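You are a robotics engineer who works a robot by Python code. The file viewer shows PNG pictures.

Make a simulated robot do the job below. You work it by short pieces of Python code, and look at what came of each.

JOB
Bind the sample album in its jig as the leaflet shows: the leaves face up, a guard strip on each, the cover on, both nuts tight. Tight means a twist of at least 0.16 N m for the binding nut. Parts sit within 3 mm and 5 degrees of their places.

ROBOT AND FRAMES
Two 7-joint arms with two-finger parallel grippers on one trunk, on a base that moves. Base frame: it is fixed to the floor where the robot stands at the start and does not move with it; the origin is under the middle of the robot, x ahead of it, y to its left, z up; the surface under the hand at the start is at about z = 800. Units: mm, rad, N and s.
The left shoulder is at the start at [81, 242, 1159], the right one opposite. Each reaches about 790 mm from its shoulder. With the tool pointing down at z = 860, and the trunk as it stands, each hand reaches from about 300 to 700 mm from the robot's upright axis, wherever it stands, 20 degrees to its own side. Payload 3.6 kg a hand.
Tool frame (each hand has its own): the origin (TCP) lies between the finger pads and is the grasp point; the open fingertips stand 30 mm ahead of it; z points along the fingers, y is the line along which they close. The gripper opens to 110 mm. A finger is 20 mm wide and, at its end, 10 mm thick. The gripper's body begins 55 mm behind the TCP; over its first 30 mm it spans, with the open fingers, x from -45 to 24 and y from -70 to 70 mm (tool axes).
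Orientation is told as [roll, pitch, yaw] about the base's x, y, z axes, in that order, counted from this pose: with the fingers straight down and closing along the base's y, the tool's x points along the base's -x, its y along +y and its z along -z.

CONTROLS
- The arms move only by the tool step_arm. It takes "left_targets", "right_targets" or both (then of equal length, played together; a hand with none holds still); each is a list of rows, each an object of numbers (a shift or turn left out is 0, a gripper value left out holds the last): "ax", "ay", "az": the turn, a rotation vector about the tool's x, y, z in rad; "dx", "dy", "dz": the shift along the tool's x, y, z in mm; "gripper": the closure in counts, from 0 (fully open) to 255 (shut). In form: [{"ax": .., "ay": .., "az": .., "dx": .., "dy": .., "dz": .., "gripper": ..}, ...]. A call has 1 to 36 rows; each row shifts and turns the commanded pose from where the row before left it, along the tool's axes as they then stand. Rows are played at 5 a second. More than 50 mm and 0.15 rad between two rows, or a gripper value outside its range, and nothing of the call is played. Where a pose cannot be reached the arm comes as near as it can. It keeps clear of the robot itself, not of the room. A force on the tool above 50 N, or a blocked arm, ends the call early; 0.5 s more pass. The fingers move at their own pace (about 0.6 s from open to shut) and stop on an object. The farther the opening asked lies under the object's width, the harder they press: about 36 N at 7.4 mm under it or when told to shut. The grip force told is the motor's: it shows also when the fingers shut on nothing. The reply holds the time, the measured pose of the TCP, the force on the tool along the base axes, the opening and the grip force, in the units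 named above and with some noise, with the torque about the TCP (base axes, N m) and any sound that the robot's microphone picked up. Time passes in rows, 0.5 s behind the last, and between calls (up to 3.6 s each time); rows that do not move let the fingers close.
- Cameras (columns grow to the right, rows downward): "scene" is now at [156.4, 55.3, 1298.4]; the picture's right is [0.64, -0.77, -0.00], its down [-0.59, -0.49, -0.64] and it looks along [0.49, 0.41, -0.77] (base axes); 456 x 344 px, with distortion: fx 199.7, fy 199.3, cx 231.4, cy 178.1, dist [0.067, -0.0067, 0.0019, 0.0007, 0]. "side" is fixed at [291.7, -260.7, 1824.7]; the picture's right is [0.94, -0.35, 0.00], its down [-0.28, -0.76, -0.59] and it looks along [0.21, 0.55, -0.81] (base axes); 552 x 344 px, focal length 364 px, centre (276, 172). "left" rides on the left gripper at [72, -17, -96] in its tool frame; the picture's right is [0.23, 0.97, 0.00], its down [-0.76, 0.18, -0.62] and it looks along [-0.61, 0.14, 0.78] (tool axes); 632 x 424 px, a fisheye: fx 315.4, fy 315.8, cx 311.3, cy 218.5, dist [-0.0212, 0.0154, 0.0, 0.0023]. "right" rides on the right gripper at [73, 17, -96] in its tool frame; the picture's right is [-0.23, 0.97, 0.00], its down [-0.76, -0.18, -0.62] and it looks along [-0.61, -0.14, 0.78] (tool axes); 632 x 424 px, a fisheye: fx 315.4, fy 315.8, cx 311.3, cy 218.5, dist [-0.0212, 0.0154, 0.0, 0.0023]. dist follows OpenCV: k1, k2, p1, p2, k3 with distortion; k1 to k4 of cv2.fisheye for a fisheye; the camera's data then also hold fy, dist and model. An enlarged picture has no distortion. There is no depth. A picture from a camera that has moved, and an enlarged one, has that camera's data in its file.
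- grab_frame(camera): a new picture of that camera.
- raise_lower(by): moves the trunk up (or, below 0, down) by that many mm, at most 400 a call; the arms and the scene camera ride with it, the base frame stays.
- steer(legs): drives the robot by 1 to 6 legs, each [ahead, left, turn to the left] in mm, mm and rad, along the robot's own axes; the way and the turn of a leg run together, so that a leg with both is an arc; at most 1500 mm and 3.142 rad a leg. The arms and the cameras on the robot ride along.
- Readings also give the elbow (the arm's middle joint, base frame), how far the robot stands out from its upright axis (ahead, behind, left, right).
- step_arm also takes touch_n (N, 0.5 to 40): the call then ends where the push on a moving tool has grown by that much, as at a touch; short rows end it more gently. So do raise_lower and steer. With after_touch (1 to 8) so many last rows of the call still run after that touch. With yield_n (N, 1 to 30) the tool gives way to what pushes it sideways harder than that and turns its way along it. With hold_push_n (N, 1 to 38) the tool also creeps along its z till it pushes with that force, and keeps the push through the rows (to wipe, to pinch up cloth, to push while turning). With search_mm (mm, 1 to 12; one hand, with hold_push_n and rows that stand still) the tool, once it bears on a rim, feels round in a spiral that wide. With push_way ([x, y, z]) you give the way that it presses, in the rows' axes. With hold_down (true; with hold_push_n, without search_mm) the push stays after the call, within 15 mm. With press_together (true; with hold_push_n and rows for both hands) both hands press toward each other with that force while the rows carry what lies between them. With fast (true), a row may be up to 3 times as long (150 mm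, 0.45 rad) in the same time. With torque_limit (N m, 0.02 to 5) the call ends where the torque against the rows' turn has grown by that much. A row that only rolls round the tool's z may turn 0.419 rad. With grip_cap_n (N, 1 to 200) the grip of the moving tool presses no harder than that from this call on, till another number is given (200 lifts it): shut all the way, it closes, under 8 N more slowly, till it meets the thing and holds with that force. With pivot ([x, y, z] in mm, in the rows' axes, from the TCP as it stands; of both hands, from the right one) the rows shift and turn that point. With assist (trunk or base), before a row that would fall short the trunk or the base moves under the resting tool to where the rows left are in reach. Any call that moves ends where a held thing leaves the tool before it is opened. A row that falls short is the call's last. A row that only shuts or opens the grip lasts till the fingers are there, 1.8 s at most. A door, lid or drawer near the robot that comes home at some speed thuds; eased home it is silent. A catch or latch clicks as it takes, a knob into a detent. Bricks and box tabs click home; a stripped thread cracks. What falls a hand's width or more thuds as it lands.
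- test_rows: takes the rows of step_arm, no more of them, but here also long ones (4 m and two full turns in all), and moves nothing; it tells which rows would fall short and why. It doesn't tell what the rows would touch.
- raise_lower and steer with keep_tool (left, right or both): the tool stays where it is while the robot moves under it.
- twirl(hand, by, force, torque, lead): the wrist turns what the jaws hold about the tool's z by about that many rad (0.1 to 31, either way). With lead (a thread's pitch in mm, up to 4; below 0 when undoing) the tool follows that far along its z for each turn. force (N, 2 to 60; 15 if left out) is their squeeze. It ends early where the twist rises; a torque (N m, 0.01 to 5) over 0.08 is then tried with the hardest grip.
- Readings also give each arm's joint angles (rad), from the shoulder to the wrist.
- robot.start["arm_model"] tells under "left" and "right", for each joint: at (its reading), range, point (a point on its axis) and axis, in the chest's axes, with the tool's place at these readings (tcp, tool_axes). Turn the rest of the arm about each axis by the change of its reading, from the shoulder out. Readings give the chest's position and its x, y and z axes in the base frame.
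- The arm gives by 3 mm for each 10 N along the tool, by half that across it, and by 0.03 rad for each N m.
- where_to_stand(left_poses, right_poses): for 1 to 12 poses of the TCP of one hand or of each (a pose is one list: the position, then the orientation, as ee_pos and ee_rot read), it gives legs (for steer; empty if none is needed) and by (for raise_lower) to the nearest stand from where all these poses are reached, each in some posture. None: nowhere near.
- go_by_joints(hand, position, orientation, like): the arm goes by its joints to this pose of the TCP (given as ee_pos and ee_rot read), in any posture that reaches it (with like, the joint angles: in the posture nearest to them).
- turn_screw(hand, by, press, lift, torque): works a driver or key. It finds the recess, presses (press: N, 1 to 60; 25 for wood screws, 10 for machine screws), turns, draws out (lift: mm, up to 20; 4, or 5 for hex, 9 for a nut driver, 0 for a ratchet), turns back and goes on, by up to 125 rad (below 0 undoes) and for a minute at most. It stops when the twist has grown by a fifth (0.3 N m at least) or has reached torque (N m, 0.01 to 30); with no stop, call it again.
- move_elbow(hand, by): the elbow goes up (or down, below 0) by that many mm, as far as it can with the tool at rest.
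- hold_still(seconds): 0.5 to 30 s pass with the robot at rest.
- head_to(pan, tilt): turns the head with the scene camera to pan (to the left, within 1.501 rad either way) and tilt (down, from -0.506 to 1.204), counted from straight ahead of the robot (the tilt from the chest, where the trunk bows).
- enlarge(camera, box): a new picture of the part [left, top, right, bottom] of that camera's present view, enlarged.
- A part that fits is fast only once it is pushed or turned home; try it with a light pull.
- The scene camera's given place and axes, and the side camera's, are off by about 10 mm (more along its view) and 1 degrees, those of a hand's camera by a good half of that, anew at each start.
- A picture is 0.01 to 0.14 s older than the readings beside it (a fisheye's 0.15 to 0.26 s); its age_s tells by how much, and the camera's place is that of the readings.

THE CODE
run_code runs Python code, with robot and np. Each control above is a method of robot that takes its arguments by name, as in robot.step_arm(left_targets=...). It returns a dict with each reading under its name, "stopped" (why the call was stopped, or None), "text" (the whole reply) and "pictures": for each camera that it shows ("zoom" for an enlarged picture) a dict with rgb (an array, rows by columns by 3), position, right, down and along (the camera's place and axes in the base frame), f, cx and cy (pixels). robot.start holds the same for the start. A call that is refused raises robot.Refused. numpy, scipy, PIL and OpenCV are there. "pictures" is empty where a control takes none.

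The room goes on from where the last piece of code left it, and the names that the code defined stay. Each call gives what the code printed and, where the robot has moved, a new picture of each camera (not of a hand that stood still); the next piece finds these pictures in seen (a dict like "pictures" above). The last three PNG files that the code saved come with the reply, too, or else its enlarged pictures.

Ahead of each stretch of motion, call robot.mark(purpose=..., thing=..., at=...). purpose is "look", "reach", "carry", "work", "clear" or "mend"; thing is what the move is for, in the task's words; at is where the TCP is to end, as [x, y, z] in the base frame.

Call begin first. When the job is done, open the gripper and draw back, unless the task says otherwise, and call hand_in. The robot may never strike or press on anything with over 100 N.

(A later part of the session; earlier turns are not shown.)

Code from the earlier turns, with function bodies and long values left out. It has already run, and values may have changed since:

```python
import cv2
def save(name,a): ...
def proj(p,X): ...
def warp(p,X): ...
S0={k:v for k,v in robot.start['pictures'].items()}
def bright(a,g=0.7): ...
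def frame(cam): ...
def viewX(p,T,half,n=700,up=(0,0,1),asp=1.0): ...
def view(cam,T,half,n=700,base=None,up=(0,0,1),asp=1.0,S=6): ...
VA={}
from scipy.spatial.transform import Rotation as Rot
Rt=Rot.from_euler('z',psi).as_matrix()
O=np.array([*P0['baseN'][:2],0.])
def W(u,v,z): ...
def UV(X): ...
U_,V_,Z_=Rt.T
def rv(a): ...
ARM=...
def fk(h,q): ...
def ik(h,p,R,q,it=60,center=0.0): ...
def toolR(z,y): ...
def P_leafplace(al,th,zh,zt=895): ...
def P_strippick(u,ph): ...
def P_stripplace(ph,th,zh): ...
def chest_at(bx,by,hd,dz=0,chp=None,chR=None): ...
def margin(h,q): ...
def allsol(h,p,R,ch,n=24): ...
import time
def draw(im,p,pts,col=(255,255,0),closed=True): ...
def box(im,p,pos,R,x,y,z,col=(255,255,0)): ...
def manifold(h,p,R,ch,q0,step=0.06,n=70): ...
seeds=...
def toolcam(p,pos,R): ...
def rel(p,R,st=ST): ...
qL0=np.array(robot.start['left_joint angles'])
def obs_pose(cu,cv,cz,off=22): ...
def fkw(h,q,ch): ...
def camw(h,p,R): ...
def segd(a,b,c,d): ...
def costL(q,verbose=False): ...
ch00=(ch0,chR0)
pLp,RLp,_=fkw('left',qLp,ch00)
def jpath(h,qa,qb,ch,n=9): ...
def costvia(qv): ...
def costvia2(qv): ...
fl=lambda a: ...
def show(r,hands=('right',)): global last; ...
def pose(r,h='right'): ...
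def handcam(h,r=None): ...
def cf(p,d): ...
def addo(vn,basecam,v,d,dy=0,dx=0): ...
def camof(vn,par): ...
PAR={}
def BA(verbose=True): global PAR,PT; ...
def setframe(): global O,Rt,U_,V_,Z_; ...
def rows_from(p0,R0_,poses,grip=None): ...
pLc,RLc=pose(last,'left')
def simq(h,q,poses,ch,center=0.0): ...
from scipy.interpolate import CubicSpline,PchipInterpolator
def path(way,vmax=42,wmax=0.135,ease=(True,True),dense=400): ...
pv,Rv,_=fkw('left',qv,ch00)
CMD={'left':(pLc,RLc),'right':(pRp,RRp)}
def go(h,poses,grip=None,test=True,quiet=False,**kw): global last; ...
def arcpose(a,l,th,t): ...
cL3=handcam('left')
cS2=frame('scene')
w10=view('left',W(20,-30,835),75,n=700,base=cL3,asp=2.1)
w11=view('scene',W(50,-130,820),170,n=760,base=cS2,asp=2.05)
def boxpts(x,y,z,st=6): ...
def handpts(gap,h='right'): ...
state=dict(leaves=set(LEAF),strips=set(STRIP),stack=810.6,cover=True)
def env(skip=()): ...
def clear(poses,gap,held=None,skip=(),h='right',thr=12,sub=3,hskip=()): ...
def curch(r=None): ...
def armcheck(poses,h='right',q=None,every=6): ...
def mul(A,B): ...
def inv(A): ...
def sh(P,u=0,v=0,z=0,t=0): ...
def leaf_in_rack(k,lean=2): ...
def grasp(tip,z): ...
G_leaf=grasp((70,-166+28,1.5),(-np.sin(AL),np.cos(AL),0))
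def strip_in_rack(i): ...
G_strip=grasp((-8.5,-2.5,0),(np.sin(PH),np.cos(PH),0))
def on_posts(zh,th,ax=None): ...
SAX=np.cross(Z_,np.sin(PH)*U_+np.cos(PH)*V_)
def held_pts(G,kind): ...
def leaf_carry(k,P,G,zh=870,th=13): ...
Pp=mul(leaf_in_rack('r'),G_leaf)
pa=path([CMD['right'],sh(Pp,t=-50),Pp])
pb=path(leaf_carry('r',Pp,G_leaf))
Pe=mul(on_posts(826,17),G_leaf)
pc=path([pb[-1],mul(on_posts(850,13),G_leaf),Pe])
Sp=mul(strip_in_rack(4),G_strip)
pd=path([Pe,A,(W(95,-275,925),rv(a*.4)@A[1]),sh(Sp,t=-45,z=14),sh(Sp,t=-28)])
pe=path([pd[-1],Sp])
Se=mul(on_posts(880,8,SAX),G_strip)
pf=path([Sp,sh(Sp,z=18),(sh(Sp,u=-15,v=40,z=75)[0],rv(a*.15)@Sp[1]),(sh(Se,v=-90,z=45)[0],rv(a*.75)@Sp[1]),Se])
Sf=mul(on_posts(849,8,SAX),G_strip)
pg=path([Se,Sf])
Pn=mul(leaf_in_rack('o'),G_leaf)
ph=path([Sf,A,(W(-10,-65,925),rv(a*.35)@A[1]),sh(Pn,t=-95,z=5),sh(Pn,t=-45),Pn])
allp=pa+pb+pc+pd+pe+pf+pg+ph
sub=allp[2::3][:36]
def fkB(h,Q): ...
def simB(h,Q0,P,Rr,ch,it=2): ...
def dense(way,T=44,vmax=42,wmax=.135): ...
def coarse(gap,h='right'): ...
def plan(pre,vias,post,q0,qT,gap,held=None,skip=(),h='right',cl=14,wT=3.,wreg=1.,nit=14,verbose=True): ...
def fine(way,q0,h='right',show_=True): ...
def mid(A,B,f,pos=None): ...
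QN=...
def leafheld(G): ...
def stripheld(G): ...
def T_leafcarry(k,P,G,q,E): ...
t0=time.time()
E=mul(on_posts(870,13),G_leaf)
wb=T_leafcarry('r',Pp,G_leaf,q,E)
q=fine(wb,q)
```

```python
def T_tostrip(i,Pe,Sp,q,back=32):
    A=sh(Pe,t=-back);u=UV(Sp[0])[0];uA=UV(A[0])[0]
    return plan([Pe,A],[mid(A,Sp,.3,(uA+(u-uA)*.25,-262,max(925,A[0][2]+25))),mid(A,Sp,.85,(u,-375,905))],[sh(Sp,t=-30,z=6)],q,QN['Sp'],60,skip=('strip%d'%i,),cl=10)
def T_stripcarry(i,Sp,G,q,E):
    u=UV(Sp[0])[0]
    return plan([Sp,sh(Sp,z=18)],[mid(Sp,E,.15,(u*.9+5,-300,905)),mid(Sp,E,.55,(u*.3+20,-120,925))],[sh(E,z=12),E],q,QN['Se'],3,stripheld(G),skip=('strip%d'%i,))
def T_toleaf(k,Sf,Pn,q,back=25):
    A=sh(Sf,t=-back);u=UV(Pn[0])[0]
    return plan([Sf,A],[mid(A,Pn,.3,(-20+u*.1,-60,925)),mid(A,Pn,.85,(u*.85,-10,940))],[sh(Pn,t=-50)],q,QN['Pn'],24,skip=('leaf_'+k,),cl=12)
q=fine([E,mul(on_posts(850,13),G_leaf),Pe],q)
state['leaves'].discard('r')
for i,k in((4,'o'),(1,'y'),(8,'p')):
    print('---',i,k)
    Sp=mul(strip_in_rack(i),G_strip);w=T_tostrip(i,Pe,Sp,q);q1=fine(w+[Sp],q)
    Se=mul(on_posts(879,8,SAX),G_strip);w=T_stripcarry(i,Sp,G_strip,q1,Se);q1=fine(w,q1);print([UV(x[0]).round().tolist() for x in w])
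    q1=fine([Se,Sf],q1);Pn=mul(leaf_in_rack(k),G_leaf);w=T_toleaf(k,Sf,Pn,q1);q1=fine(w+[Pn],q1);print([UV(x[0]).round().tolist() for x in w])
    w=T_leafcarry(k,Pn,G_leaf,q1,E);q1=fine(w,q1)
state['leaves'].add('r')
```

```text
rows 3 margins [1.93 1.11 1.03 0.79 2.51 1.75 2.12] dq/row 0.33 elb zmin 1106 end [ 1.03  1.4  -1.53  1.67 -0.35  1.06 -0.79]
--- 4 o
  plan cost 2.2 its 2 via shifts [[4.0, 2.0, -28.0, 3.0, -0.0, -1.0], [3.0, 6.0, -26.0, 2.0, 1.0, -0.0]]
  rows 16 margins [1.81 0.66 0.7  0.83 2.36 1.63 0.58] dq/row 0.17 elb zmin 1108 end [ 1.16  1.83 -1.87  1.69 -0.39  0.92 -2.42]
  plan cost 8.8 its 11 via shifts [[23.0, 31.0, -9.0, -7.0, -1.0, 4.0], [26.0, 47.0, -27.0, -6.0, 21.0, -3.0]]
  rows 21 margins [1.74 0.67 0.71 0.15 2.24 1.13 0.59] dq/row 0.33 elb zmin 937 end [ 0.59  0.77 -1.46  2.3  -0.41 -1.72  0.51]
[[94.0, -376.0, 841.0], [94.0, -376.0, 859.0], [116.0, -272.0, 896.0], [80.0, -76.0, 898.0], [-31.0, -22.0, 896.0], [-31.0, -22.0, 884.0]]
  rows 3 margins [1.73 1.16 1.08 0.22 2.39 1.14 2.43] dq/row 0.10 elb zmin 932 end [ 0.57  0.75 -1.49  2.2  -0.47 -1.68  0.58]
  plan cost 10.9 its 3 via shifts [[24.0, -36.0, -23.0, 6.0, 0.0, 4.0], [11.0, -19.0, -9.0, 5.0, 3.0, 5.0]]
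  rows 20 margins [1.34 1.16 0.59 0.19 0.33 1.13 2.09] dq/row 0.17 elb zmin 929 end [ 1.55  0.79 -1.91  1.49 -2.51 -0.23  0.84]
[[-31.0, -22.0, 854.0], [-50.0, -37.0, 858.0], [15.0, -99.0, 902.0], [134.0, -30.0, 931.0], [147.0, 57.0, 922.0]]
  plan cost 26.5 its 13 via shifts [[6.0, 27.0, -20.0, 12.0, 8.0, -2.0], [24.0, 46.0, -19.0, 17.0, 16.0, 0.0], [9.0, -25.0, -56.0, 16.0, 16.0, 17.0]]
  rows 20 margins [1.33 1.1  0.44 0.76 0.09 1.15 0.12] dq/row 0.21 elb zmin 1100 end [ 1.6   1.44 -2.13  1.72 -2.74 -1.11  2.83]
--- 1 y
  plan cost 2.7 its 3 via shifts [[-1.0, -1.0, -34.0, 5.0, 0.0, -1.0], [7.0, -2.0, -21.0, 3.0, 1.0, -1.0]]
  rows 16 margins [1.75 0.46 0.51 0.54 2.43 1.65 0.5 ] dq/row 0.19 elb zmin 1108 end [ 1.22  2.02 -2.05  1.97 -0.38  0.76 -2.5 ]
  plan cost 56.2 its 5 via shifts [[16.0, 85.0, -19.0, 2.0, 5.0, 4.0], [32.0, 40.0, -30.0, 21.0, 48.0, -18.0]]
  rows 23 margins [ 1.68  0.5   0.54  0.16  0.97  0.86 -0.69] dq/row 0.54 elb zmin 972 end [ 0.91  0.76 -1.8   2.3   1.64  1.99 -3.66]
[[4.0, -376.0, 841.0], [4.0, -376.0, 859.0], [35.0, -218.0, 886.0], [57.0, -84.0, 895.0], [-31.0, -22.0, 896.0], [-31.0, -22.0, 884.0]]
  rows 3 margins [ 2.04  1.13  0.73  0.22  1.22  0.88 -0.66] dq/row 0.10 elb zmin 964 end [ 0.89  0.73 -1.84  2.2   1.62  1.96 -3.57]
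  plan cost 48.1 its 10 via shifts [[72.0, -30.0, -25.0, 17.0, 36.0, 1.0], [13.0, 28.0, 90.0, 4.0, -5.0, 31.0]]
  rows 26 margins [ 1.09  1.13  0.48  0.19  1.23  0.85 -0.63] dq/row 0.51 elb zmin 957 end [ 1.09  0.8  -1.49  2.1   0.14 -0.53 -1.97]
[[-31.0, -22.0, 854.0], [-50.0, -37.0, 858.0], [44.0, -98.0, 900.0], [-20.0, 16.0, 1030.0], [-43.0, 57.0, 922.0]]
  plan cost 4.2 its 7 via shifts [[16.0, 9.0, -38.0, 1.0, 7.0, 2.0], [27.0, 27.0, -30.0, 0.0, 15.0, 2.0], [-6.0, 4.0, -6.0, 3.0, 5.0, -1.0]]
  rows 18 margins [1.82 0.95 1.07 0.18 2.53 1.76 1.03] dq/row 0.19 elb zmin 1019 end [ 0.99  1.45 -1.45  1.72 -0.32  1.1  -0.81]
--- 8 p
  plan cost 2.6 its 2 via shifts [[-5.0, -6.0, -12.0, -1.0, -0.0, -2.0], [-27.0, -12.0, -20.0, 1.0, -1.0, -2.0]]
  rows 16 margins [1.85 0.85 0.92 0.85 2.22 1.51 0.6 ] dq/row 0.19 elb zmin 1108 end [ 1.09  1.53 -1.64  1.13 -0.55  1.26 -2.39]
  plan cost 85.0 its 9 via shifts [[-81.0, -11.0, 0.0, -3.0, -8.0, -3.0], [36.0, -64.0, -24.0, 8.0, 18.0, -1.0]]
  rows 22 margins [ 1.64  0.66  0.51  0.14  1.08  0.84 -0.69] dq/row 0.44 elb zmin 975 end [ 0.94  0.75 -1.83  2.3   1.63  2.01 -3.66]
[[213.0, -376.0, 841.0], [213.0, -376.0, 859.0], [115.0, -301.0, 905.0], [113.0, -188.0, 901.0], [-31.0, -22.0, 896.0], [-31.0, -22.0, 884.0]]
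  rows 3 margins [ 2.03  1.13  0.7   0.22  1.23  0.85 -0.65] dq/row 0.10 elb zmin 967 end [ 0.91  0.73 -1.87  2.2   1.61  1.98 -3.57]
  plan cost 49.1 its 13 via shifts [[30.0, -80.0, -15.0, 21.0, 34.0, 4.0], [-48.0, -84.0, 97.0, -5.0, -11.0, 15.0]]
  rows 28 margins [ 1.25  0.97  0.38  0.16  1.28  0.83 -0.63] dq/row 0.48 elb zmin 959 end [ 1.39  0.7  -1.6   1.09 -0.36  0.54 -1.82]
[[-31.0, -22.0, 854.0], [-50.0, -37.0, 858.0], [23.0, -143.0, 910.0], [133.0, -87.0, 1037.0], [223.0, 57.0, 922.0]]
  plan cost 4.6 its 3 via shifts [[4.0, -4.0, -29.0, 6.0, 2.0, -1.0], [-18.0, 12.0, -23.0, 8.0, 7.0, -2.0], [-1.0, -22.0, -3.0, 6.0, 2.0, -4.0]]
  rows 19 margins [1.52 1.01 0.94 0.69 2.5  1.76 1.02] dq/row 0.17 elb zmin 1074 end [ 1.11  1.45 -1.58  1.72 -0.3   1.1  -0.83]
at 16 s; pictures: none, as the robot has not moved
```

```python
import inspect,re
_plan_old=plan
def target_q(P,seed,h='right'):
    c,cR=curch();q=np.array(seed,float);pc=cR.T@(P[0]-c);Rc=cR.T@P[1]
    q,e,_=ik(h,pc,Rc,q,it=40)
    for i in range(25):
        pp,RR,ps,ax=fk(h,q);J=np.vstack([np.cross(ax,pp-ps).T/300,ax.T]);nv=np.linalg.svd(J)[2][-1]
        q,e,_=ik(h,pc,Rc,q+nv*np.clip(nv@(np.array(seed)-q)*.5,-.2,.2),it=10)
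    return q
SEED=dict(Pe=[1.0,1.45,-1.45,1.72,-.32,1.1,-.8],Sp=[1.1,1.83,-1.8,1.7,-.4,.92,-2.4],Se=[.7,.77,-1.57,2.3,-.33,-1.8,.6],Pn=[1.25,.8,-1.5,1.7,-.35,0,-1.55])
def plan2(pre,post,q0,seed,gap,held=None,skip=(),h='right',cl=12,fr=(.33,.66),lift=25,wT=1.5,nit=16,vias=None,verbose=False):
    E=np.array(list(env(skip).values()));pts=coarse(gap,h)
    if held is not None: pts=np.vstack([pts,held])
    ch=curch();lo,hi=ARM[h]['rng'].T;qT=target_q(post[-1],seed,h)
    if vias is None:
        qa=ik(h,ch[1].T@(pre[-1][0]-ch[0]),ch[1].T@pre[-1][1],q0)[0];qb=ik(h,ch[1].T@(post[0][0]-ch[0]),ch[1].T@post[0][1],qT)[0]
        vias=[fkw(h,qa+(qb-qa)*f,ch)[:2] for f in fr];zmin=max(pre[-1][0][2],post[0][0][2])
        vias=[(np.array([p[0],p[1],np.clip(p[2],zmin,zmin+60)+lift*0]),R) for p,R in vias]
    nv=len(vias)
    def mk(x): return pre+[(v[0]+x[6*i:6*i+3]*100,rv(x[6*i+3:6*i+6]*.33)@v[1]) for i,v in enumerate(vias)]+post
    def resB(Xs):
        D=[dense(mk(x),T=56) for x in Xs];P=np.array([d[0] for d in D]);Rr=np.array([d[1] for d in D]);N,T=P.shape[:2]
        Q,el,er=simB(h,q0,P,Rr,ch,it=2);Qa=np.concatenate([np.tile(q0,(N,1,1)),Q],1)
        m=np.minimum(Q-lo,hi-Q);mm=np.array([.45,.45,.45,.22,.45,.45,.45])
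        X=((P[:,:,None]+np.einsum('ntij,kj->ntki',Rr,pts))-O)@Rt;X=X.astype(np.float32);dm=np.full((N,T),99.);xl,xh=X.min((0,1,2)),X.max((0,1,2))
        for b in E:
            if (xl>b[:,1]+cl).any() or (xh<b[:,0]-cl).any(): continue
            q=np.maximum(b[:,0]-X,X-b[:,1]).astype(np.float32);dm=np.minimum(dm,(np.sqrt((np.maximum(q,0)**2).sum(-1))+np.minimum(q.max(-1),0)).min(-1))
        dl=np.where(X[...,1]<100,np.maximum((254+(X[...,2]-802)*.613-X[...,0])*.85,X[...,2]-1055),99).min(-1);dm=np.minimum(dm,dl-10)
        dend=np.minimum(np.linalg.norm(P-pre[-1][0],axis=2),np.linalg.norm(P-post[0][0],axis=2));need=np.minimum(cl,3+dend*.3)
        dP=np.diff(P,axis=1)/42;dR=Rot.from_matrix((Rr[:,1:]@Rr[:,:-1].transpose(0,1,3,2)).reshape(-1,3,3)).as_rotvec().reshape(N,T-1,3)/.135
        f=lambda a:a.reshape(N,-1)
        return np.hstack([f(np.maximum(mm-m,0))*4,f(np.diff(Qa,axis=1))*3,np.maximum(need-dm,0)*.6,np.maximum(925-el[...,2],0)/30,(Q[:,-1]-qT)*wT,f(dP)*.7,f(dR)*.7,f(np.diff(dP,axis=1))*2,f(np.diff(dR,axis=1))*2,np.array(Xs)*.15,er*20])
    x=np.zeros(6*nv)
    for it in range(nit):
        Rr=resB([x]+[x+.02*e for e in np.eye(6*nv)]);r0=Rr[0];J=(Rr[1:]-r0).T/.02
        lams=[.1,1,4,15,60,300];cand=[x-np.linalg.solve(J.T@J+l*np.eye(6*nv),J.T@r0) for l in lams];cs=(resB(cand)**2).sum(1);i=cs.argmin()
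        if cs[i]>r0@r0-.02: break
        x=cand[i]
    w=mk(x)
    if verbose: print('  plan cost %.1f its %d'%(r0@r0,it),[UV(a[0]).round().tolist() for a in w])
    return w
def T_leafcarry(k,P,G,q,E,**kw):
    u0=UV(P[0])[0];uE=UV(E[0])[0]
    return plan2([P,sh(P,u=-.5,z=16)],[sh(E,z=14),E],q,SEED['Pe'],5,leafheld(G),skip=('leaf_'+k,),cl=14,vias=[sh(P,v=-90,z=52),mid(P,E,.03,(u0,-80,974)),mid(P,E,.5,(u0+(uE-u0)*.6,-140,965))],**kw)
def T_tostrip(i,Pe,Sp,q,back=32,**kw): return plan2([Pe,sh(Pe,t=-back)],[sh(Sp,t=-30,z=6)],q,SEED['Sp'],50,skip=('strip%d'%i,),cl=12,**kw)
def T_stripcarry(i,Sp,G,q,E,**kw): return plan2([Sp,sh(Sp,z=18)],[sh(E,z=12),E],q,SEED['Se'],3,stripheld(G),skip=('strip%d'%i,),cl=14,**kw)
def T_toleaf(k,Sf,Pn,q,back=25,**kw): return plan2([Sf,sh(Sf,t=-back)],[sh(Pn,t=-50)],q,SEED['Pn'],24,skip=('leaf_'+k,),cl=14,**kw)
state['leaves'].discard('r');t0=time.time()
for i,k in((4,'o'),(1,'y'),(8,'p')):
    print('---',i,k)
    Sp=mul(strip_in_rack(i),G_strip);w=T_tostrip(i,Pe,Sp,q,verbose=1);q1=fine(w+[Sp],q)
    w=T_stripcarry(i,Sp,G_strip,q1,Se,verbose=1);q1=fine(w,q1)
    q1=fine([Se,Sf],q1,show_=0);Pn=mul(leaf_in_rack(k),G_leaf);w=T_toleaf(k,Sf,Pn,q1,verbose=1);q1=fine(w+[Pn],q1)
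    w=T_leafcarry(k,Pn,G_leaf,q1,E,verbose=1);q1=fine(w,q1)
state['leaves'].add('r');print(time.time()-t0)
```

```text
--- 4 o
  plan cost 2.3 its 2 [[80.0, -158.0, 876.0], [91.0, -187.0, 885.0], [104.0, -251.0, 886.0], [102.0, -324.0, 888.0], [94.0, -399.0, 866.0]]
  rows 16 margins [1.82 0.65 0.71 0.81 2.4  1.64 0.57] dq/row 0.17 elb zmin 1108 end [ 1.14  1.83 -1.86  1.69 -0.38  0.92 -2.43]
  plan cost 583.3 its 0 [[94.0, -376.0, 841.0], [94.0, -376.0, 859.0], [95.0, -227.0, 896.0], [42.0, -84.0, 896.0], [-31.0, -22.0, 896.0], [-31.0, -22.0, 884.0]]
  rows 21 margins [-0.97  0.15  0.73  0.06  2.16  0.76  0.59] dq/row 0.55 elb zmin 986 end [-2.12  2.41  1.22  2.3  -0.1  -2.09  0.91]
  plan cost 280.6 its 15 [[-31.0, -22.0, 854.0], [-50.0, -37.0, 858.0], [249.0, -73.0, 1028.0], [253.0, -246.0, 1079.0], [147.0, 57.0, 922.0]]
  rows 48 margins [-1.05  0.09  1.39  0.17  0.84  0.74  0.38] dq/row 0.42 elb zmin 969 end [-1.33  2.47  0.79  1.49 -1.72 -0.46  0.41]
  plan cost 93.8 its 14 [[147.0, 104.0, 905.0], [147.0, 104.0, 921.0], [133.0, 28.0, 1004.0], [164.0, -170.0, 929.0], [77.0, -190.0, 986.0], [80.0, -162.0, 923.0], [80.0, -162.0, 909.0]]
  rows 28 margins [-0.16  0.1   1.77  0.59  0.64  1.34  0.59] dq/row 0.24 elb zmin 1161 end [-0.91  2.16 -0.06  1.72 -1.95 -1.39  2.39]
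--- 1 y
  plan cost 2.5 its 0 [[80.0, -158.0, 876.0], [91.0, -187.0, 885.0], [76.0, -265.0, 885.0], [47.0, -337.0, 885.0], [4.0, -399.0, 866.0]]
  rows 16 margins [1.72 0.46 0.5  0.54 2.4  1.66 0.52] dq/row 0.18 elb zmin 1108 end [ 1.25  2.02 -2.07  1.97 -0.41  0.77 -2.47]
  plan cost 10.3 its 5 [[4.0, -376.0, 841.0], [4.0, -376.0, 859.0], [60.0, -261.0, 901.0], [63.0, -101.0, 885.0], [-31.0, -22.0, 896.0], [-31.0, -22.0, 884.0]]
  rows 20 margins [1.63 0.48 0.52 0.17 2.37 1.22 0.54] dq/row 0.39 elb zmin 925 end [ 0.47  0.75 -1.33  2.3  -0.47 -1.62  0.41]
  plan cost 4.8 its 3 [[-31.0, -22.0, 854.0], [-50.0, -37.0, 858.0], [-39.0, 26.0, 885.0], [-16.0, 52.0, 915.0], [-43.0, 57.0, 922.0]]
  rows 20 margins [1.44 1.15 0.56 0.21 2.28 1.23 1.67] dq/row 0.17 elb zmin 921 end [ 1.5   0.76 -1.97  2.1  -0.26 -0.61 -1.3 ]
  plan cost 5.0 its 15 [[-43.0, 104.0, 905.0], [-43.0, 104.0, 921.0], [-27.0, 15.0, 941.0], [-13.0, -45.0, 963.0], [36.0, -141.0, 974.0], [80.0, -162.0, 923.0], [80.0, -162.0, 909.0]]
  rows 18 margins [1.4  0.89 0.58 0.2  2.26 1.76 1.64] dq/row 0.26 elb zmin 1091 end [ 1.14  1.45 -1.62  1.72 -0.29  1.1  -0.84]
--- 8 p
  plan cost 2.5 its 2 [[80.0, -158.0, 876.0], [91.0, -187.0, 885.0], [140.0, -248.0, 894.0], [179.0, -326.0, 885.0], [213.0, -399.0, 866.0]]
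  rows 16 margins [1.91 0.96 1.01 0.84 2.23 1.51 0.6 ] dq/row 0.18 elb zmin 1108 end [ 1.01  1.53 -1.56  1.13 -0.55  1.26 -2.39]
  plan cost 13.2 its 15 [[213.0, -376.0, 841.0], [213.0, -376.0, 859.0], [59.0, -280.0, 917.0], [39.0, -29.0, 901.0], [-31.0, -22.0, 896.0], [-31.0, -22.0, 884.0]]
  rows 24 margins [1.58 0.58 0.9  0.14 2.26 1.26 0.63] dq/row 0.40 elb zmin 921 end [ 0.43  0.75 -1.28  2.3  -0.49 -1.59  0.38]
  plan cost 6.6 its 7 [[-31.0, -22.0, 854.0], [-50.0, -37.0, 858.0], [-28.0, 36.0, 883.0], [134.0, 58.0, 930.0], [223.0, 57.0, 922.0]]
  rows 20 margins [1.5  1.1  0.82 0.23 2.25 1.27 1.31] dq/row 0.22 elb zmin 917 end [ 1.32  0.7  -1.44  1.09 -0.58  0.56 -1.69]
  plan cost 4.2 its 2 [[224.0, 104.0, 905.0], [223.0, 104.0, 921.0], [229.0, 14.0, 953.0], [217.0, -68.0, 972.0], [148.0, -140.0, 969.0], [80.0, -162.0, 923.0], [80.0, -162.0, 909.0]]
  rows 19 margins [1.59 1.05 0.87 0.73 2.27 1.76 1.32] dq/row 0.15 elb zmin 1059 end [ 1.21  1.45 -1.69  1.72 -0.28  1.1  -0.85]
44.533355712890625
at 16 s; pictures: none, as the robot has not moved
```

```python
cnts=lambda gap:float(np.clip(255*(1-gap/110.2),0,255))
CMD['right']=pose(last)
Pp=mul(leaf_in_rack('r'),G_leaf)
robot.mark(purpose='reach',thing='red leaf',at=fl(Pp[0]))
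r=go('right',path([CMD['right'],sh(Pp,t=-48)],vmax=30),grip=cnts(21))
c=handcam('right');v=view('right',W(33,110,900),50,n=700,base=c,asp=1.4);im=bright(v['rgb'],.6)
L=leaf_in_rack('r',4);box(im,v,L[0],L[1],(-20,100),(-166,14),(-1,1));box(im,v,*pose(r),(-10,10),(10.5,20.5),(30,8),(255,0,0));box(im,v,*pose(r),(-10,10),(-10.5,-20.5),(30,8),(255,0,0));save('a.png',im)
```

```text
t=17.3 stopped=None
 right uv [ 33.3  59.5 921.4] rpy [ 0.102  1.218 -1.363] F [ 0.8  0.4 -0.4] T [0.   0.02 0.01] gap 20.7 grip 0.1
   q [ 1.44  1.   -1.8   2.04 -0.25 -0.24 -1.54] elb [  61. -386. 1094.]
 extra {"right joints allow a turn about the tool's z of": [6.283, -2.618]}
   meas-cmd [0.58 0.49 0.35] [-0.002 -0.    -0.004]
at 17 s; pictures: scene, right, side, a.png
```

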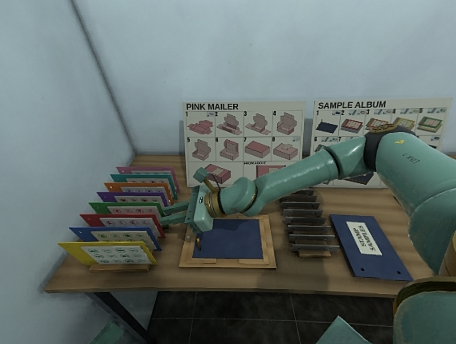

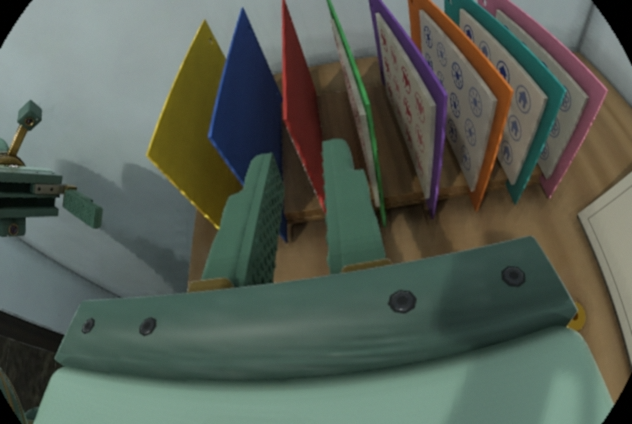

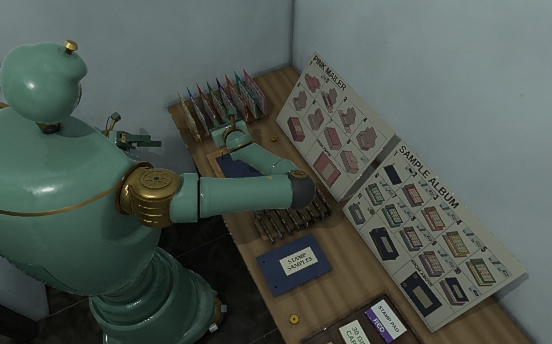

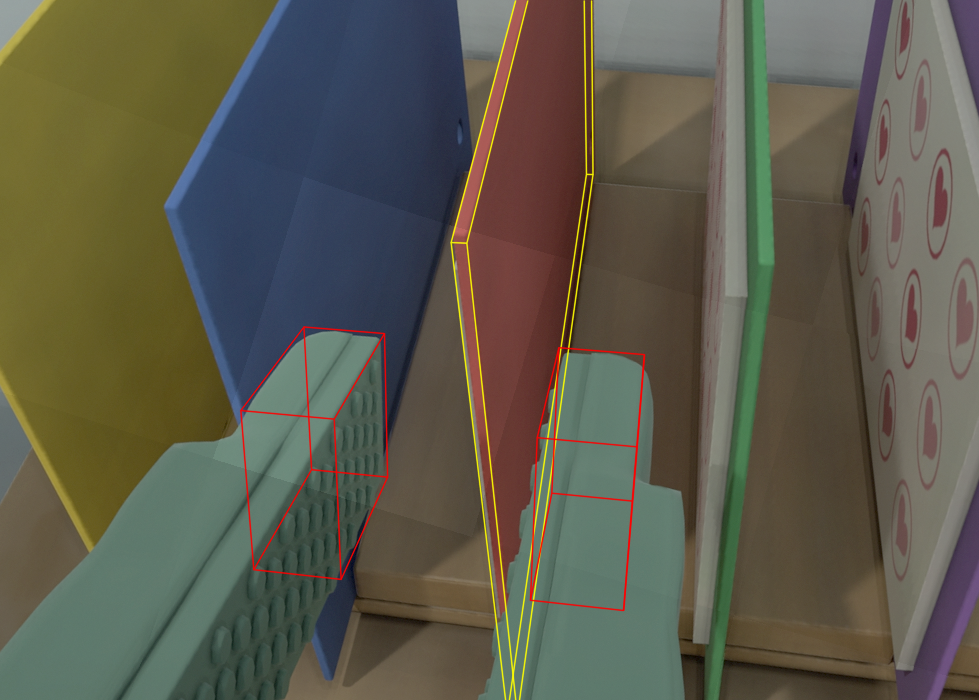

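```python
def gripto(gap,h='right',**kw):
    r=robot.step_arm(**{h+'_targets':[dict(gripper=255. if gap<=0 else cnts(gap))]},**kw);show(r,(h,));return r
r=go('right',path([CMD['right'],Pp],vmax=22))
if r['stopped'] is None: r=gripto(0)
```

```text
t=18.5 stopped=None
 right uv [ 32.9 105.8 905.1] rpy [ 0.097  1.216 -1.363] F [ 0.3  0.3 -0.2] T [ 0.03 -0.01 -0.04] gap 20.7 grip 0.1
   q [ 1.41  0.84 -1.78  1.9  -0.24 -0.27 -1.52] elb [  67. -339. 1078.]
 extra {"right joints allow a turn about the tool's z of": [6.283, -2.618]}
   meas-cmd [-0.42  1.65  0.45] [-0.004  0.001  0.   ]
t=19.1 stopped=None
 right uv [ 33.1 105.8 905.6] rpy [ 0.097  1.212 -1.365] F [-0.7  0.6 -0.7] T [-0.07  0.03  0.11] gap 3.6 grip 36.2
   q [ 1.42  0.84 -1.78  1.9  -0.24 -0.26 -1.52] elb [  65. -340. 1080.]
 extra {'left_mean force': [0.27, 0.07, 0.3], 'right_mean force': [0.17, -0.27, -0.4], "right joints allow a turn about the tool's z of": [6.283, -2.618]}
at 19 s; pictures: scene, right, side
```

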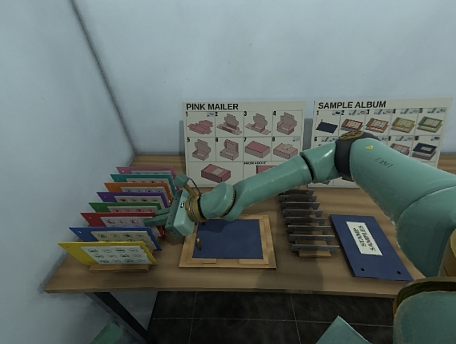

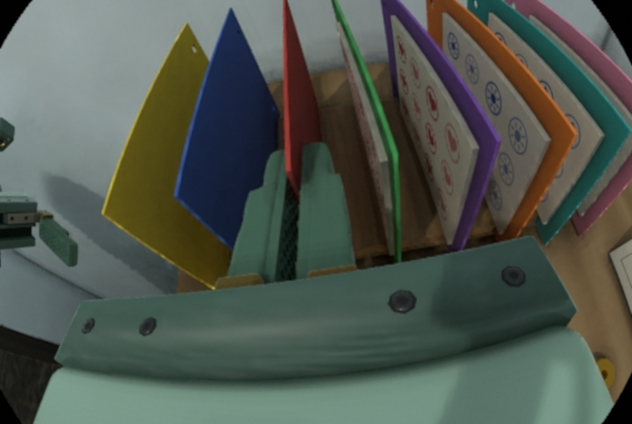

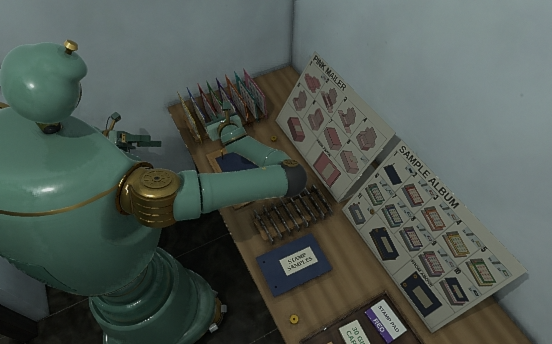

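```python
qnow=lambda h='right':np.array(last[h+'_joint angles'])
state['leaves'].discard('r')
E=mul(on_posts(876,13),G_leaf)
w=T_leafcarry('r',CMD['right'],G_leaf,qnow(),E,verbose=1);fine(w,qnow());pp=path(w,vmax=38);print(clear(pp,5,held_pts(G_leaf,'leaf')))
robot.mark(purpose='carry',thing='red leaf',at=fl(mul(on_posts(828,17),G_leaf)[0]))
r=go('right',pp)
FC={'scene':camof('scene2',PAR),'side':camof('side',PAR),'left':camof('l3',PAR)}
def fixcam(n):
    q=dict(FC[n]);q['rgb']=frame(n)['rgb'];return q
def look3(T=(40,0,868),half=(34,38,50),name='a.png',g=.6):
    vs={n:view(n,W(*T),hf,n=520,base=fixcam(n),asp=1.0 if n!='left' else 1.0) for n,hf in zip(('left','scene','side'),half)}
    save(name,bright(np.hstack([v['rgb'] for v in vs.values()]),g));return vs
vs=look3(half=(45,55,60))
```

```text
plan cost 4.0 its 9 [[33.0, 104.0, 905.0], [33.0, 104.0, 921.0], [40.0, 18.0, 932.0], [44.0, -54.0, 953.0], [56.0, -136.0, 975.0], [80.0, -162.0, 929.0], [80.0, -162.0, 915.0]]
  rows 18 margins [1.49 0.93 0.75 0.3  2.51 1.76 1.48] dq/row 0.21 elb zmin 1081 end [ 1.09  1.47 -1.55  1.73 -0.31  1.1  -0.81]
{('held', 'lrack'): (1.8, 0), ('held', 'postN'): (9.1, 17), ('held', 'postF'): (9.1, 17)}
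t=23.3 stopped=None
 right uv [  81.6 -161.1  914. ] rpy [-1.354 -0.072 -2.682] F [-0.7 -0.5 -0.1] T [-0.03  0.   -0.02] gap 3.6 grip 36.2
   q [ 1.02  1.47 -1.46  1.73 -0.33  1.1  -0.8 ] elb [ -11. -512. 1120.]
 extra {"right joints allow a turn about the tool's z of": [3.84, -2.269]}
   meas-cmd [ 1.34  0.48 -0.85] [-0.001 -0.006  0.003]
at 23 s; pictures: scene, right, side, a.png
```

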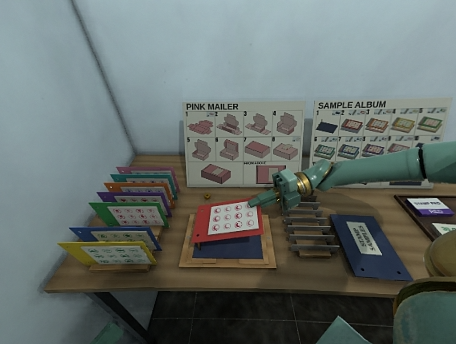

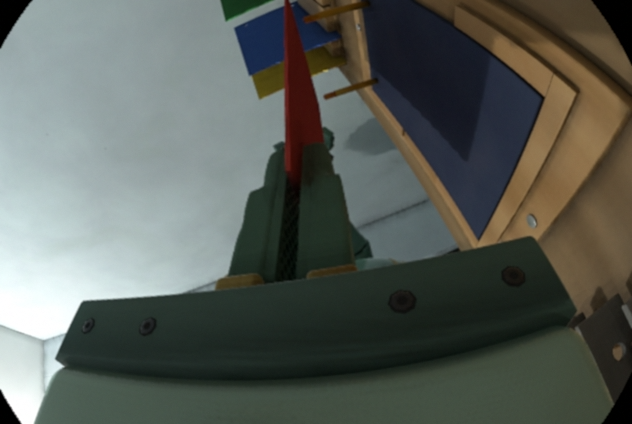

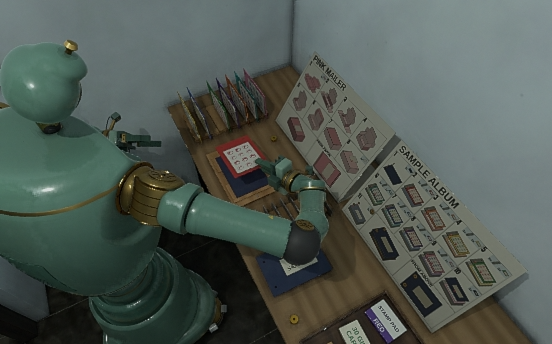

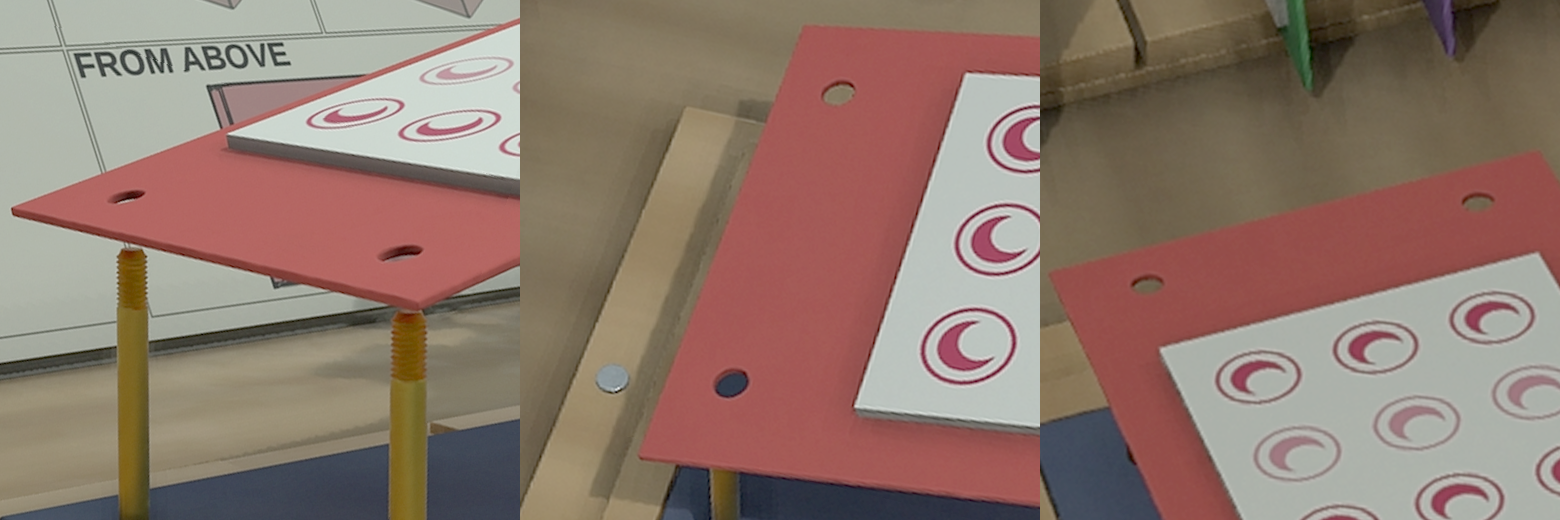

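```python
from scipy.ndimage import gaussian_filter,map_coordinates
from scipy.optimize import minimize
REF={'left':(w10,cL3),'scene':(w11,cS2),'side':(VA['side'],S0['side'])}
def rebase(v,old,new):
    Mo=np.stack([old[k] for k in('right','down','along')],1);Mn=np.stack([new[k] for k in('right','down','along')],1);R=Mn@np.linalg.inv(Mo)
    q=dict(v);q['position']=np.array(new['position'])
    for k in('right','down','along'): q[k]=R@v[k]
    return q
REFV={n:rebase(v,o,FC[n]) for n,(v,o) in REF.items()}
def sub(v,T,half,n=200):
    X,q=viewX(v,T,half,n);q['rgb']=warp(v,X)[0];return q
def circ(c,R,r,n=40):
    t=np.linspace(0,2*np.pi,n,endpoint=False);return c+r*(np.cos(t)[:,None]*R[:,0]+np.sin(t)[:,None]*R[:,1])
def drawpost(im,v,u,col=(0,255,255)):
    c=W(u,0,864.9);s=np.cross(c-v['position'],Z_);s/=np.linalg.norm(s)
    draw(im,v,circ(c,Rt,1.9),col)
    for k in(1,-1): draw(im,v,[c+k*3*s-1.2*Z_,c+k*3*s-25*Z_],col,False)
rows=[]
for u in(0,80):
    row=[]
    for n in REFV:
        s_=sub(REFV[n],W(u,0,858),13,400);im=bright(s_['rgb'],.6);drawpost(im,s_,u);row.append(im)
    rows.append(np.hstack(row))
save('a.png',np.vstack(rows))
```

```text
at 23 s; pictures: a.png
```

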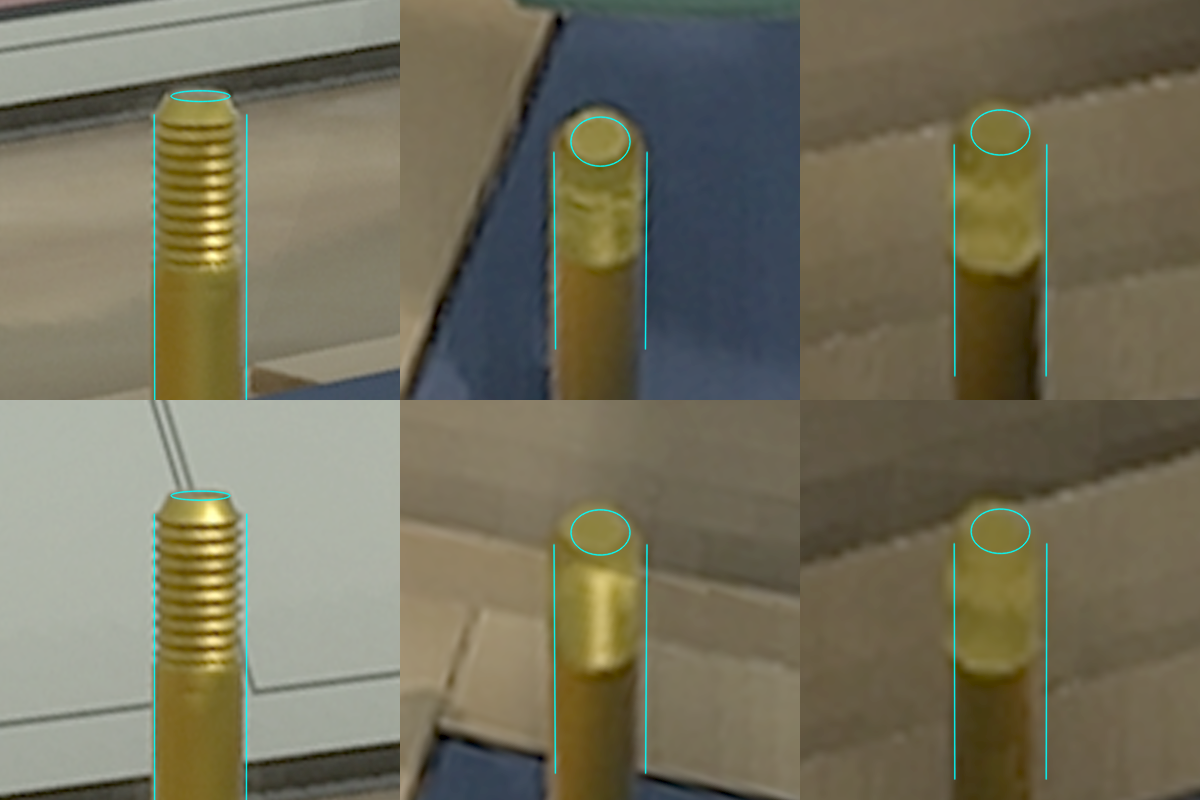

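```python
for n,(dx,dy) in dict(left=(-.23,-.07),scene=(-.26,-.33),side=(-.45,-.26)).items():
    _,q=viewX(FC[n],W(40,0,862),10);d=-dx*q['right']-dy*q['down'];FC[n]['position']=FC[n]['position']+d;REFV[n]['position']=REFV[n]['position']+d
def gmag(im,s=1.2):
    f=im.astype(np.float32);f=np.sqrt(f/255.)*255
    return np.sqrt(sum(gaussian_filter(f[...,c],s,order=(0,1))**2+gaussian_filter(f[...,c],s,order=(1,0))**2 for c in range(3)))
ANCH={'left':[(39.7,40.2,807.6),(-44.8,48.5,806)],'scene':[(39.7,40.2,807.6),(-44.8,48.5,806)],'side':[(39.7,40.2,807.6),(-44.8,48.5,806)]}
def register(n,verbose=True):
    c=fixcam(n);ds=[]
    if n=='side': return c
    for T in ANCH[n]:
        a=sub(REFV[n],W(*T),9,108);b=view(n,W(*T),14,n=168,base=c)
        m=cv2.matchTemplate(np.sqrt(gmag(b['rgb'],1.6)),np.sqrt(gmag(a['rgb'],1.6)),cv2.TM_CCOEFF_NORMED);j,i=np.unravel_index(m.argmax(),m.shape)
        if 0<i<m.shape[1]-1 and 0<j<m.shape[0]-1:
            di=.5*(m[j,i-1]-m[j,i+1])/(m[j,i-1]-2*m[j,i]+m[j,i+1]);dj=.5*(m[j-1,i]-m[j+1,i])/(m[j-1,i]-2*m[j,i]+m[j+1,i])
            ds.append(((i+di-30)/6,(j+dj-30)/6,m.max(),b))
    good=[d for d in ds if d[2]>.6]
    if verbose: print('  reg',n,[tuple(round(float(x),2) for x in d[:3]) for d in ds])
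    if good: c['position']=c['position']-np.mean([d[0]*d[3]['right']+d[1]*d[3]['down'] for d in good],0)
    return c
SHAPE=dict(leaf=((-20,100),(-45,14),1.),strip=((-20,100),(-14,14),1.5),cover=((-23,103),(-45,17),1.5))
def edges(kind,P,campos):
    (x0,x1),(y0,y1),t=SHAPE[kind];o=P[1].T@(campos-P[0]);pts=[];tan=[];wt=[];sg=1 if o[2]>0 else -1
    a=np.linspace(0,2*np.pi,36,endpoint=False)
    for hx in(0,80):
        C=np.stack([hx+3.7*np.cos(a),3.7*np.sin(a),0*a],1);T=np.stack([-np.sin(a),np.cos(a),0*a],1)
        pts.append(C+[0,0,sg*t]);tan.append(T);wt.append(np.full(36,1.))
        Bq=C-[0,0,sg*t];d=o-Bq;top=Bq+d*((2*sg*t)/d[:,2:]);vis=np.hypot(top[:,0]-hx,top[:,1])<3.6
        pts.append(Bq[vis]);tan.append(T[vis]);wt.append(np.full(vis.sum(),1.))
    L=[((x0,y1),(x1,y1),(0,1)),((x0,y0),(x0,y1),(-1,0)),((x1,y0),(x1,y1),(1,0))]
    if kind=='strip': L=[((8,y1),(x1,y1),(0,1)),((8,y0),(x1,y0),(0,-1)),L[2]]
    for A,Bq,nr in L:
        n_=int(np.hypot(Bq[0]-A[0],Bq[1]-A[1])/2.5);s=np.linspace(.03,.97,n_)[:,None];C=np.hstack([np.array(A)+(np.array(Bq)-A)*s,np.zeros((n_,1))]);T=np.tile([*(np.array(Bq)-A)/np.linalg.norm(np.array(Bq)-A),0],(n_,1))
        for z in([sg*t,-sg*t] if (o[:2]-A)@nr>0 else [sg*t]): pts.append(C+[0,0,z]);tan.append(T);wt.append(np.full(n_,.6))
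    return np.vstack(pts),np.vstack(tan),np.concatenate(wt)
def fitpart(kind,P0_,cams=('left','scene','side'),name='a.png',verbose=True):
    C={n:register(n,verbose) for n in cams};T=P0_[0]+P0_[1]@[40,-5,0]
    V={n:view(n,T,72,n=576 if n!='left' else 864,base=C[n]) for n in cams};ppm={n:(4 if n!='left' else 6) for n in cams}
    ED={n:edges(kind,P0_,C[n]['position']) for n in cams}
    def pose_of(x):
        R=rv(x[3:]/60)@P0_[1];return P0_[0]+P0_[1]@[40,0,0]+x[:3]-R@[40,0,0],R
    x=np.zeros(6)
    for sig in(1.6,.8,.4,.28):
        G={}
        for n in cams:
            f=np.sqrt(V[n]['rgb'].astype(np.float32)/255);s=sig*ppm[n]
            G[n]=[[gaussian_filter(f[...,c],s,order=o)*s for c in range(3)] for o in((0,1),(1,0))]
        def score(x):
            p,R=pose_of(x);tot=0
            for n in cams:
                pts,tan,wt=ED[n];X=p+pts@R.T;uv=proj(V[n],X);t2=proj(V[n],X+tan@R.T*.1)-uv;t2/=np.linalg.norm(t2,axis=1,keepdims=True)+1e-9
                g2=sum((map_coordinates(G[n][0][c],uv.T[::-1],order=1)*t2[:,1]-map_coordinates(G[n][1][c],uv.T[::-1],order=1)*t2[:,0])**2 for c in range(3))
                tot+=(wt*(g2+1e-5)**.3).sum()/wt.sum()
            return -tot+2e-4*(x[3:]**2).sum()
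        s=minimize(score,x,method='Nelder-Mead',options=dict(initial_simplex=np.vstack([x,x+np.eye(6)*sig]),xatol=.01,fatol=1e-5,maxfev=500));x=s.x
    P=pose_of(x);rows=[]
    for hx in(0,80):
        row=[]
        for n in cams:
            s_=view(n,P[0]+P[1]@[hx,0,0]-[0,0,3],19,n=380,base=C[n],asp=1.25);im=bright(s_['rgb'],.6);pts,_,_=edges(kind,P,C[n]['position'])
            for uv in proj(s_,P[0]+pts@P[1].T): cv2.circle(im,tuple(np.round(uv).astype(int)),1,(0,255,0),-1)
            drawpost(im,s_,hx);row.append(im)
        rows.append(np.hstack(row))
    save(name,np.vstack(rows))
    print('  holes',UV(P[0]).round(2),UV(P[0]+P[1]@[80,0,0]).round(2),'normal',(P[1][:,2]@Rt).round(3),'score %.3f'%-s.fun)
    return P
Pm=fitpart('leaf',mul(CMD['right'],inv(G_leaf)))
```

```text
reg left [(-0.05, 0.04, 0.84), (0.02, -0.04, 0.71)]
  reg scene [(-0.16, 0.08, 0.48), (-0.14, 0.02, 0.95)]
  holes [  3.19  -1.2  872.91] [ 83.19  -1.25 873.45] normal [-0.006  0.231  0.973] score 0.636
at 23 s; pictures: a.png
```

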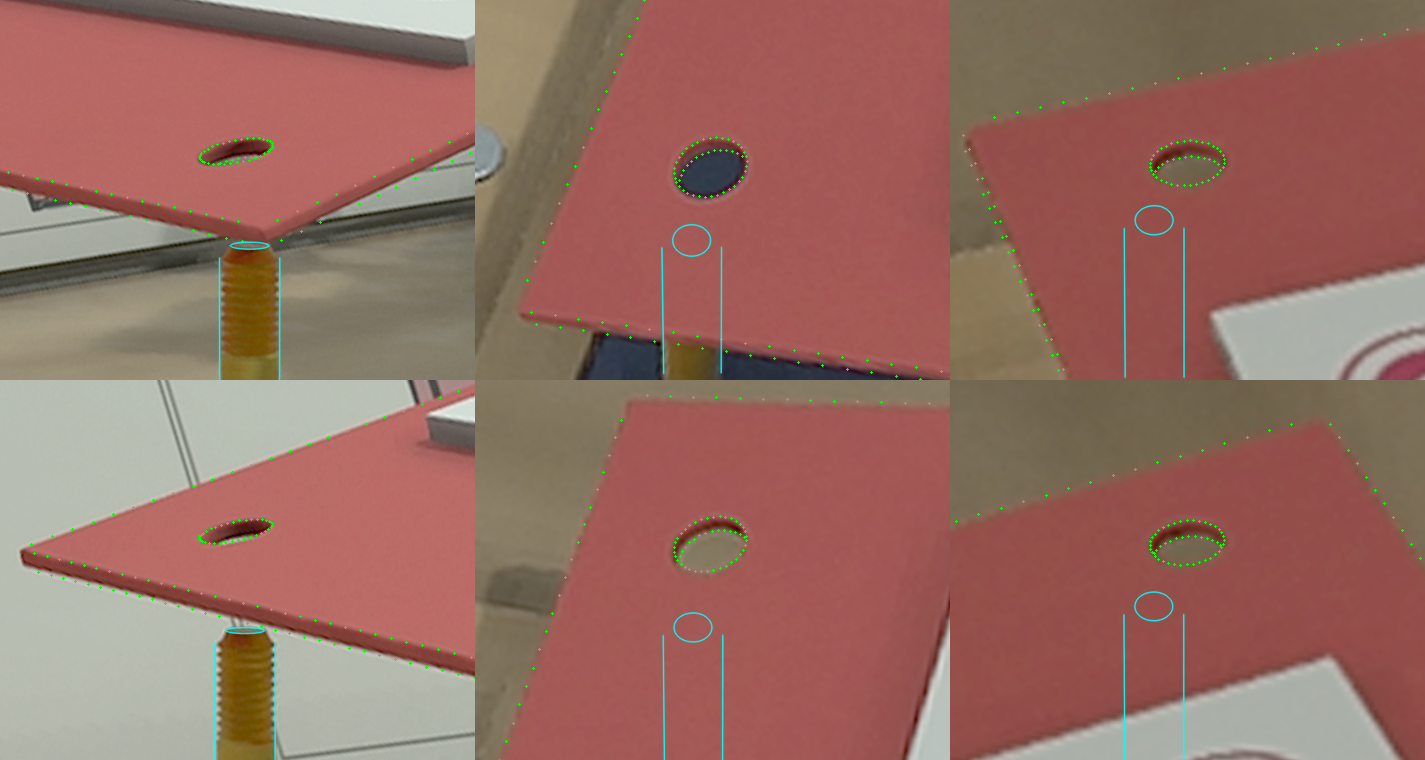

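```python
SHAPE['leaf']=((-20,100),(-45,14),.8)
Ge=mul(inv(Pm),CMD['right'])
r=go('right',path([CMD['right'],mul(on_posts(868,13),Ge)],vmax=6))
Pm=fitpart('leaf',on_posts(868,13))
```

```text
t=24.3 stopped=None
 right uv [  79.1 -159.2  907.1] rpy [-1.362 -0.078 -2.683] F [-0.7 -0.6 -1.4] T [-0.05 -0.01 -0.01] gap 3.6 grip 36.0
   q [ 1.    1.45 -1.47  1.72 -0.31  1.11 -0.82] elb [ -10. -508. 1121.]
 extra {"right joints allow a turn about the tool's z of": [3.84, -2.094]}
   meas-cmd [ 1.66  1.38 -1.35] [-0.002 -0.004  0.   ]
  reg left [(-0.13, 0.03, 0.84), (-0.05, -0.02, 0.71)]
  reg scene [(-0.21, 0.11, 0.48), (-0.16, 0.07, 0.95)]
  holes [ -0.31   0.38 869.16] [ 79.69   0.12 869.15] normal [0.001 0.239 0.971] score 0.621
at 24 s; pictures: scene, right, side, a.png
```

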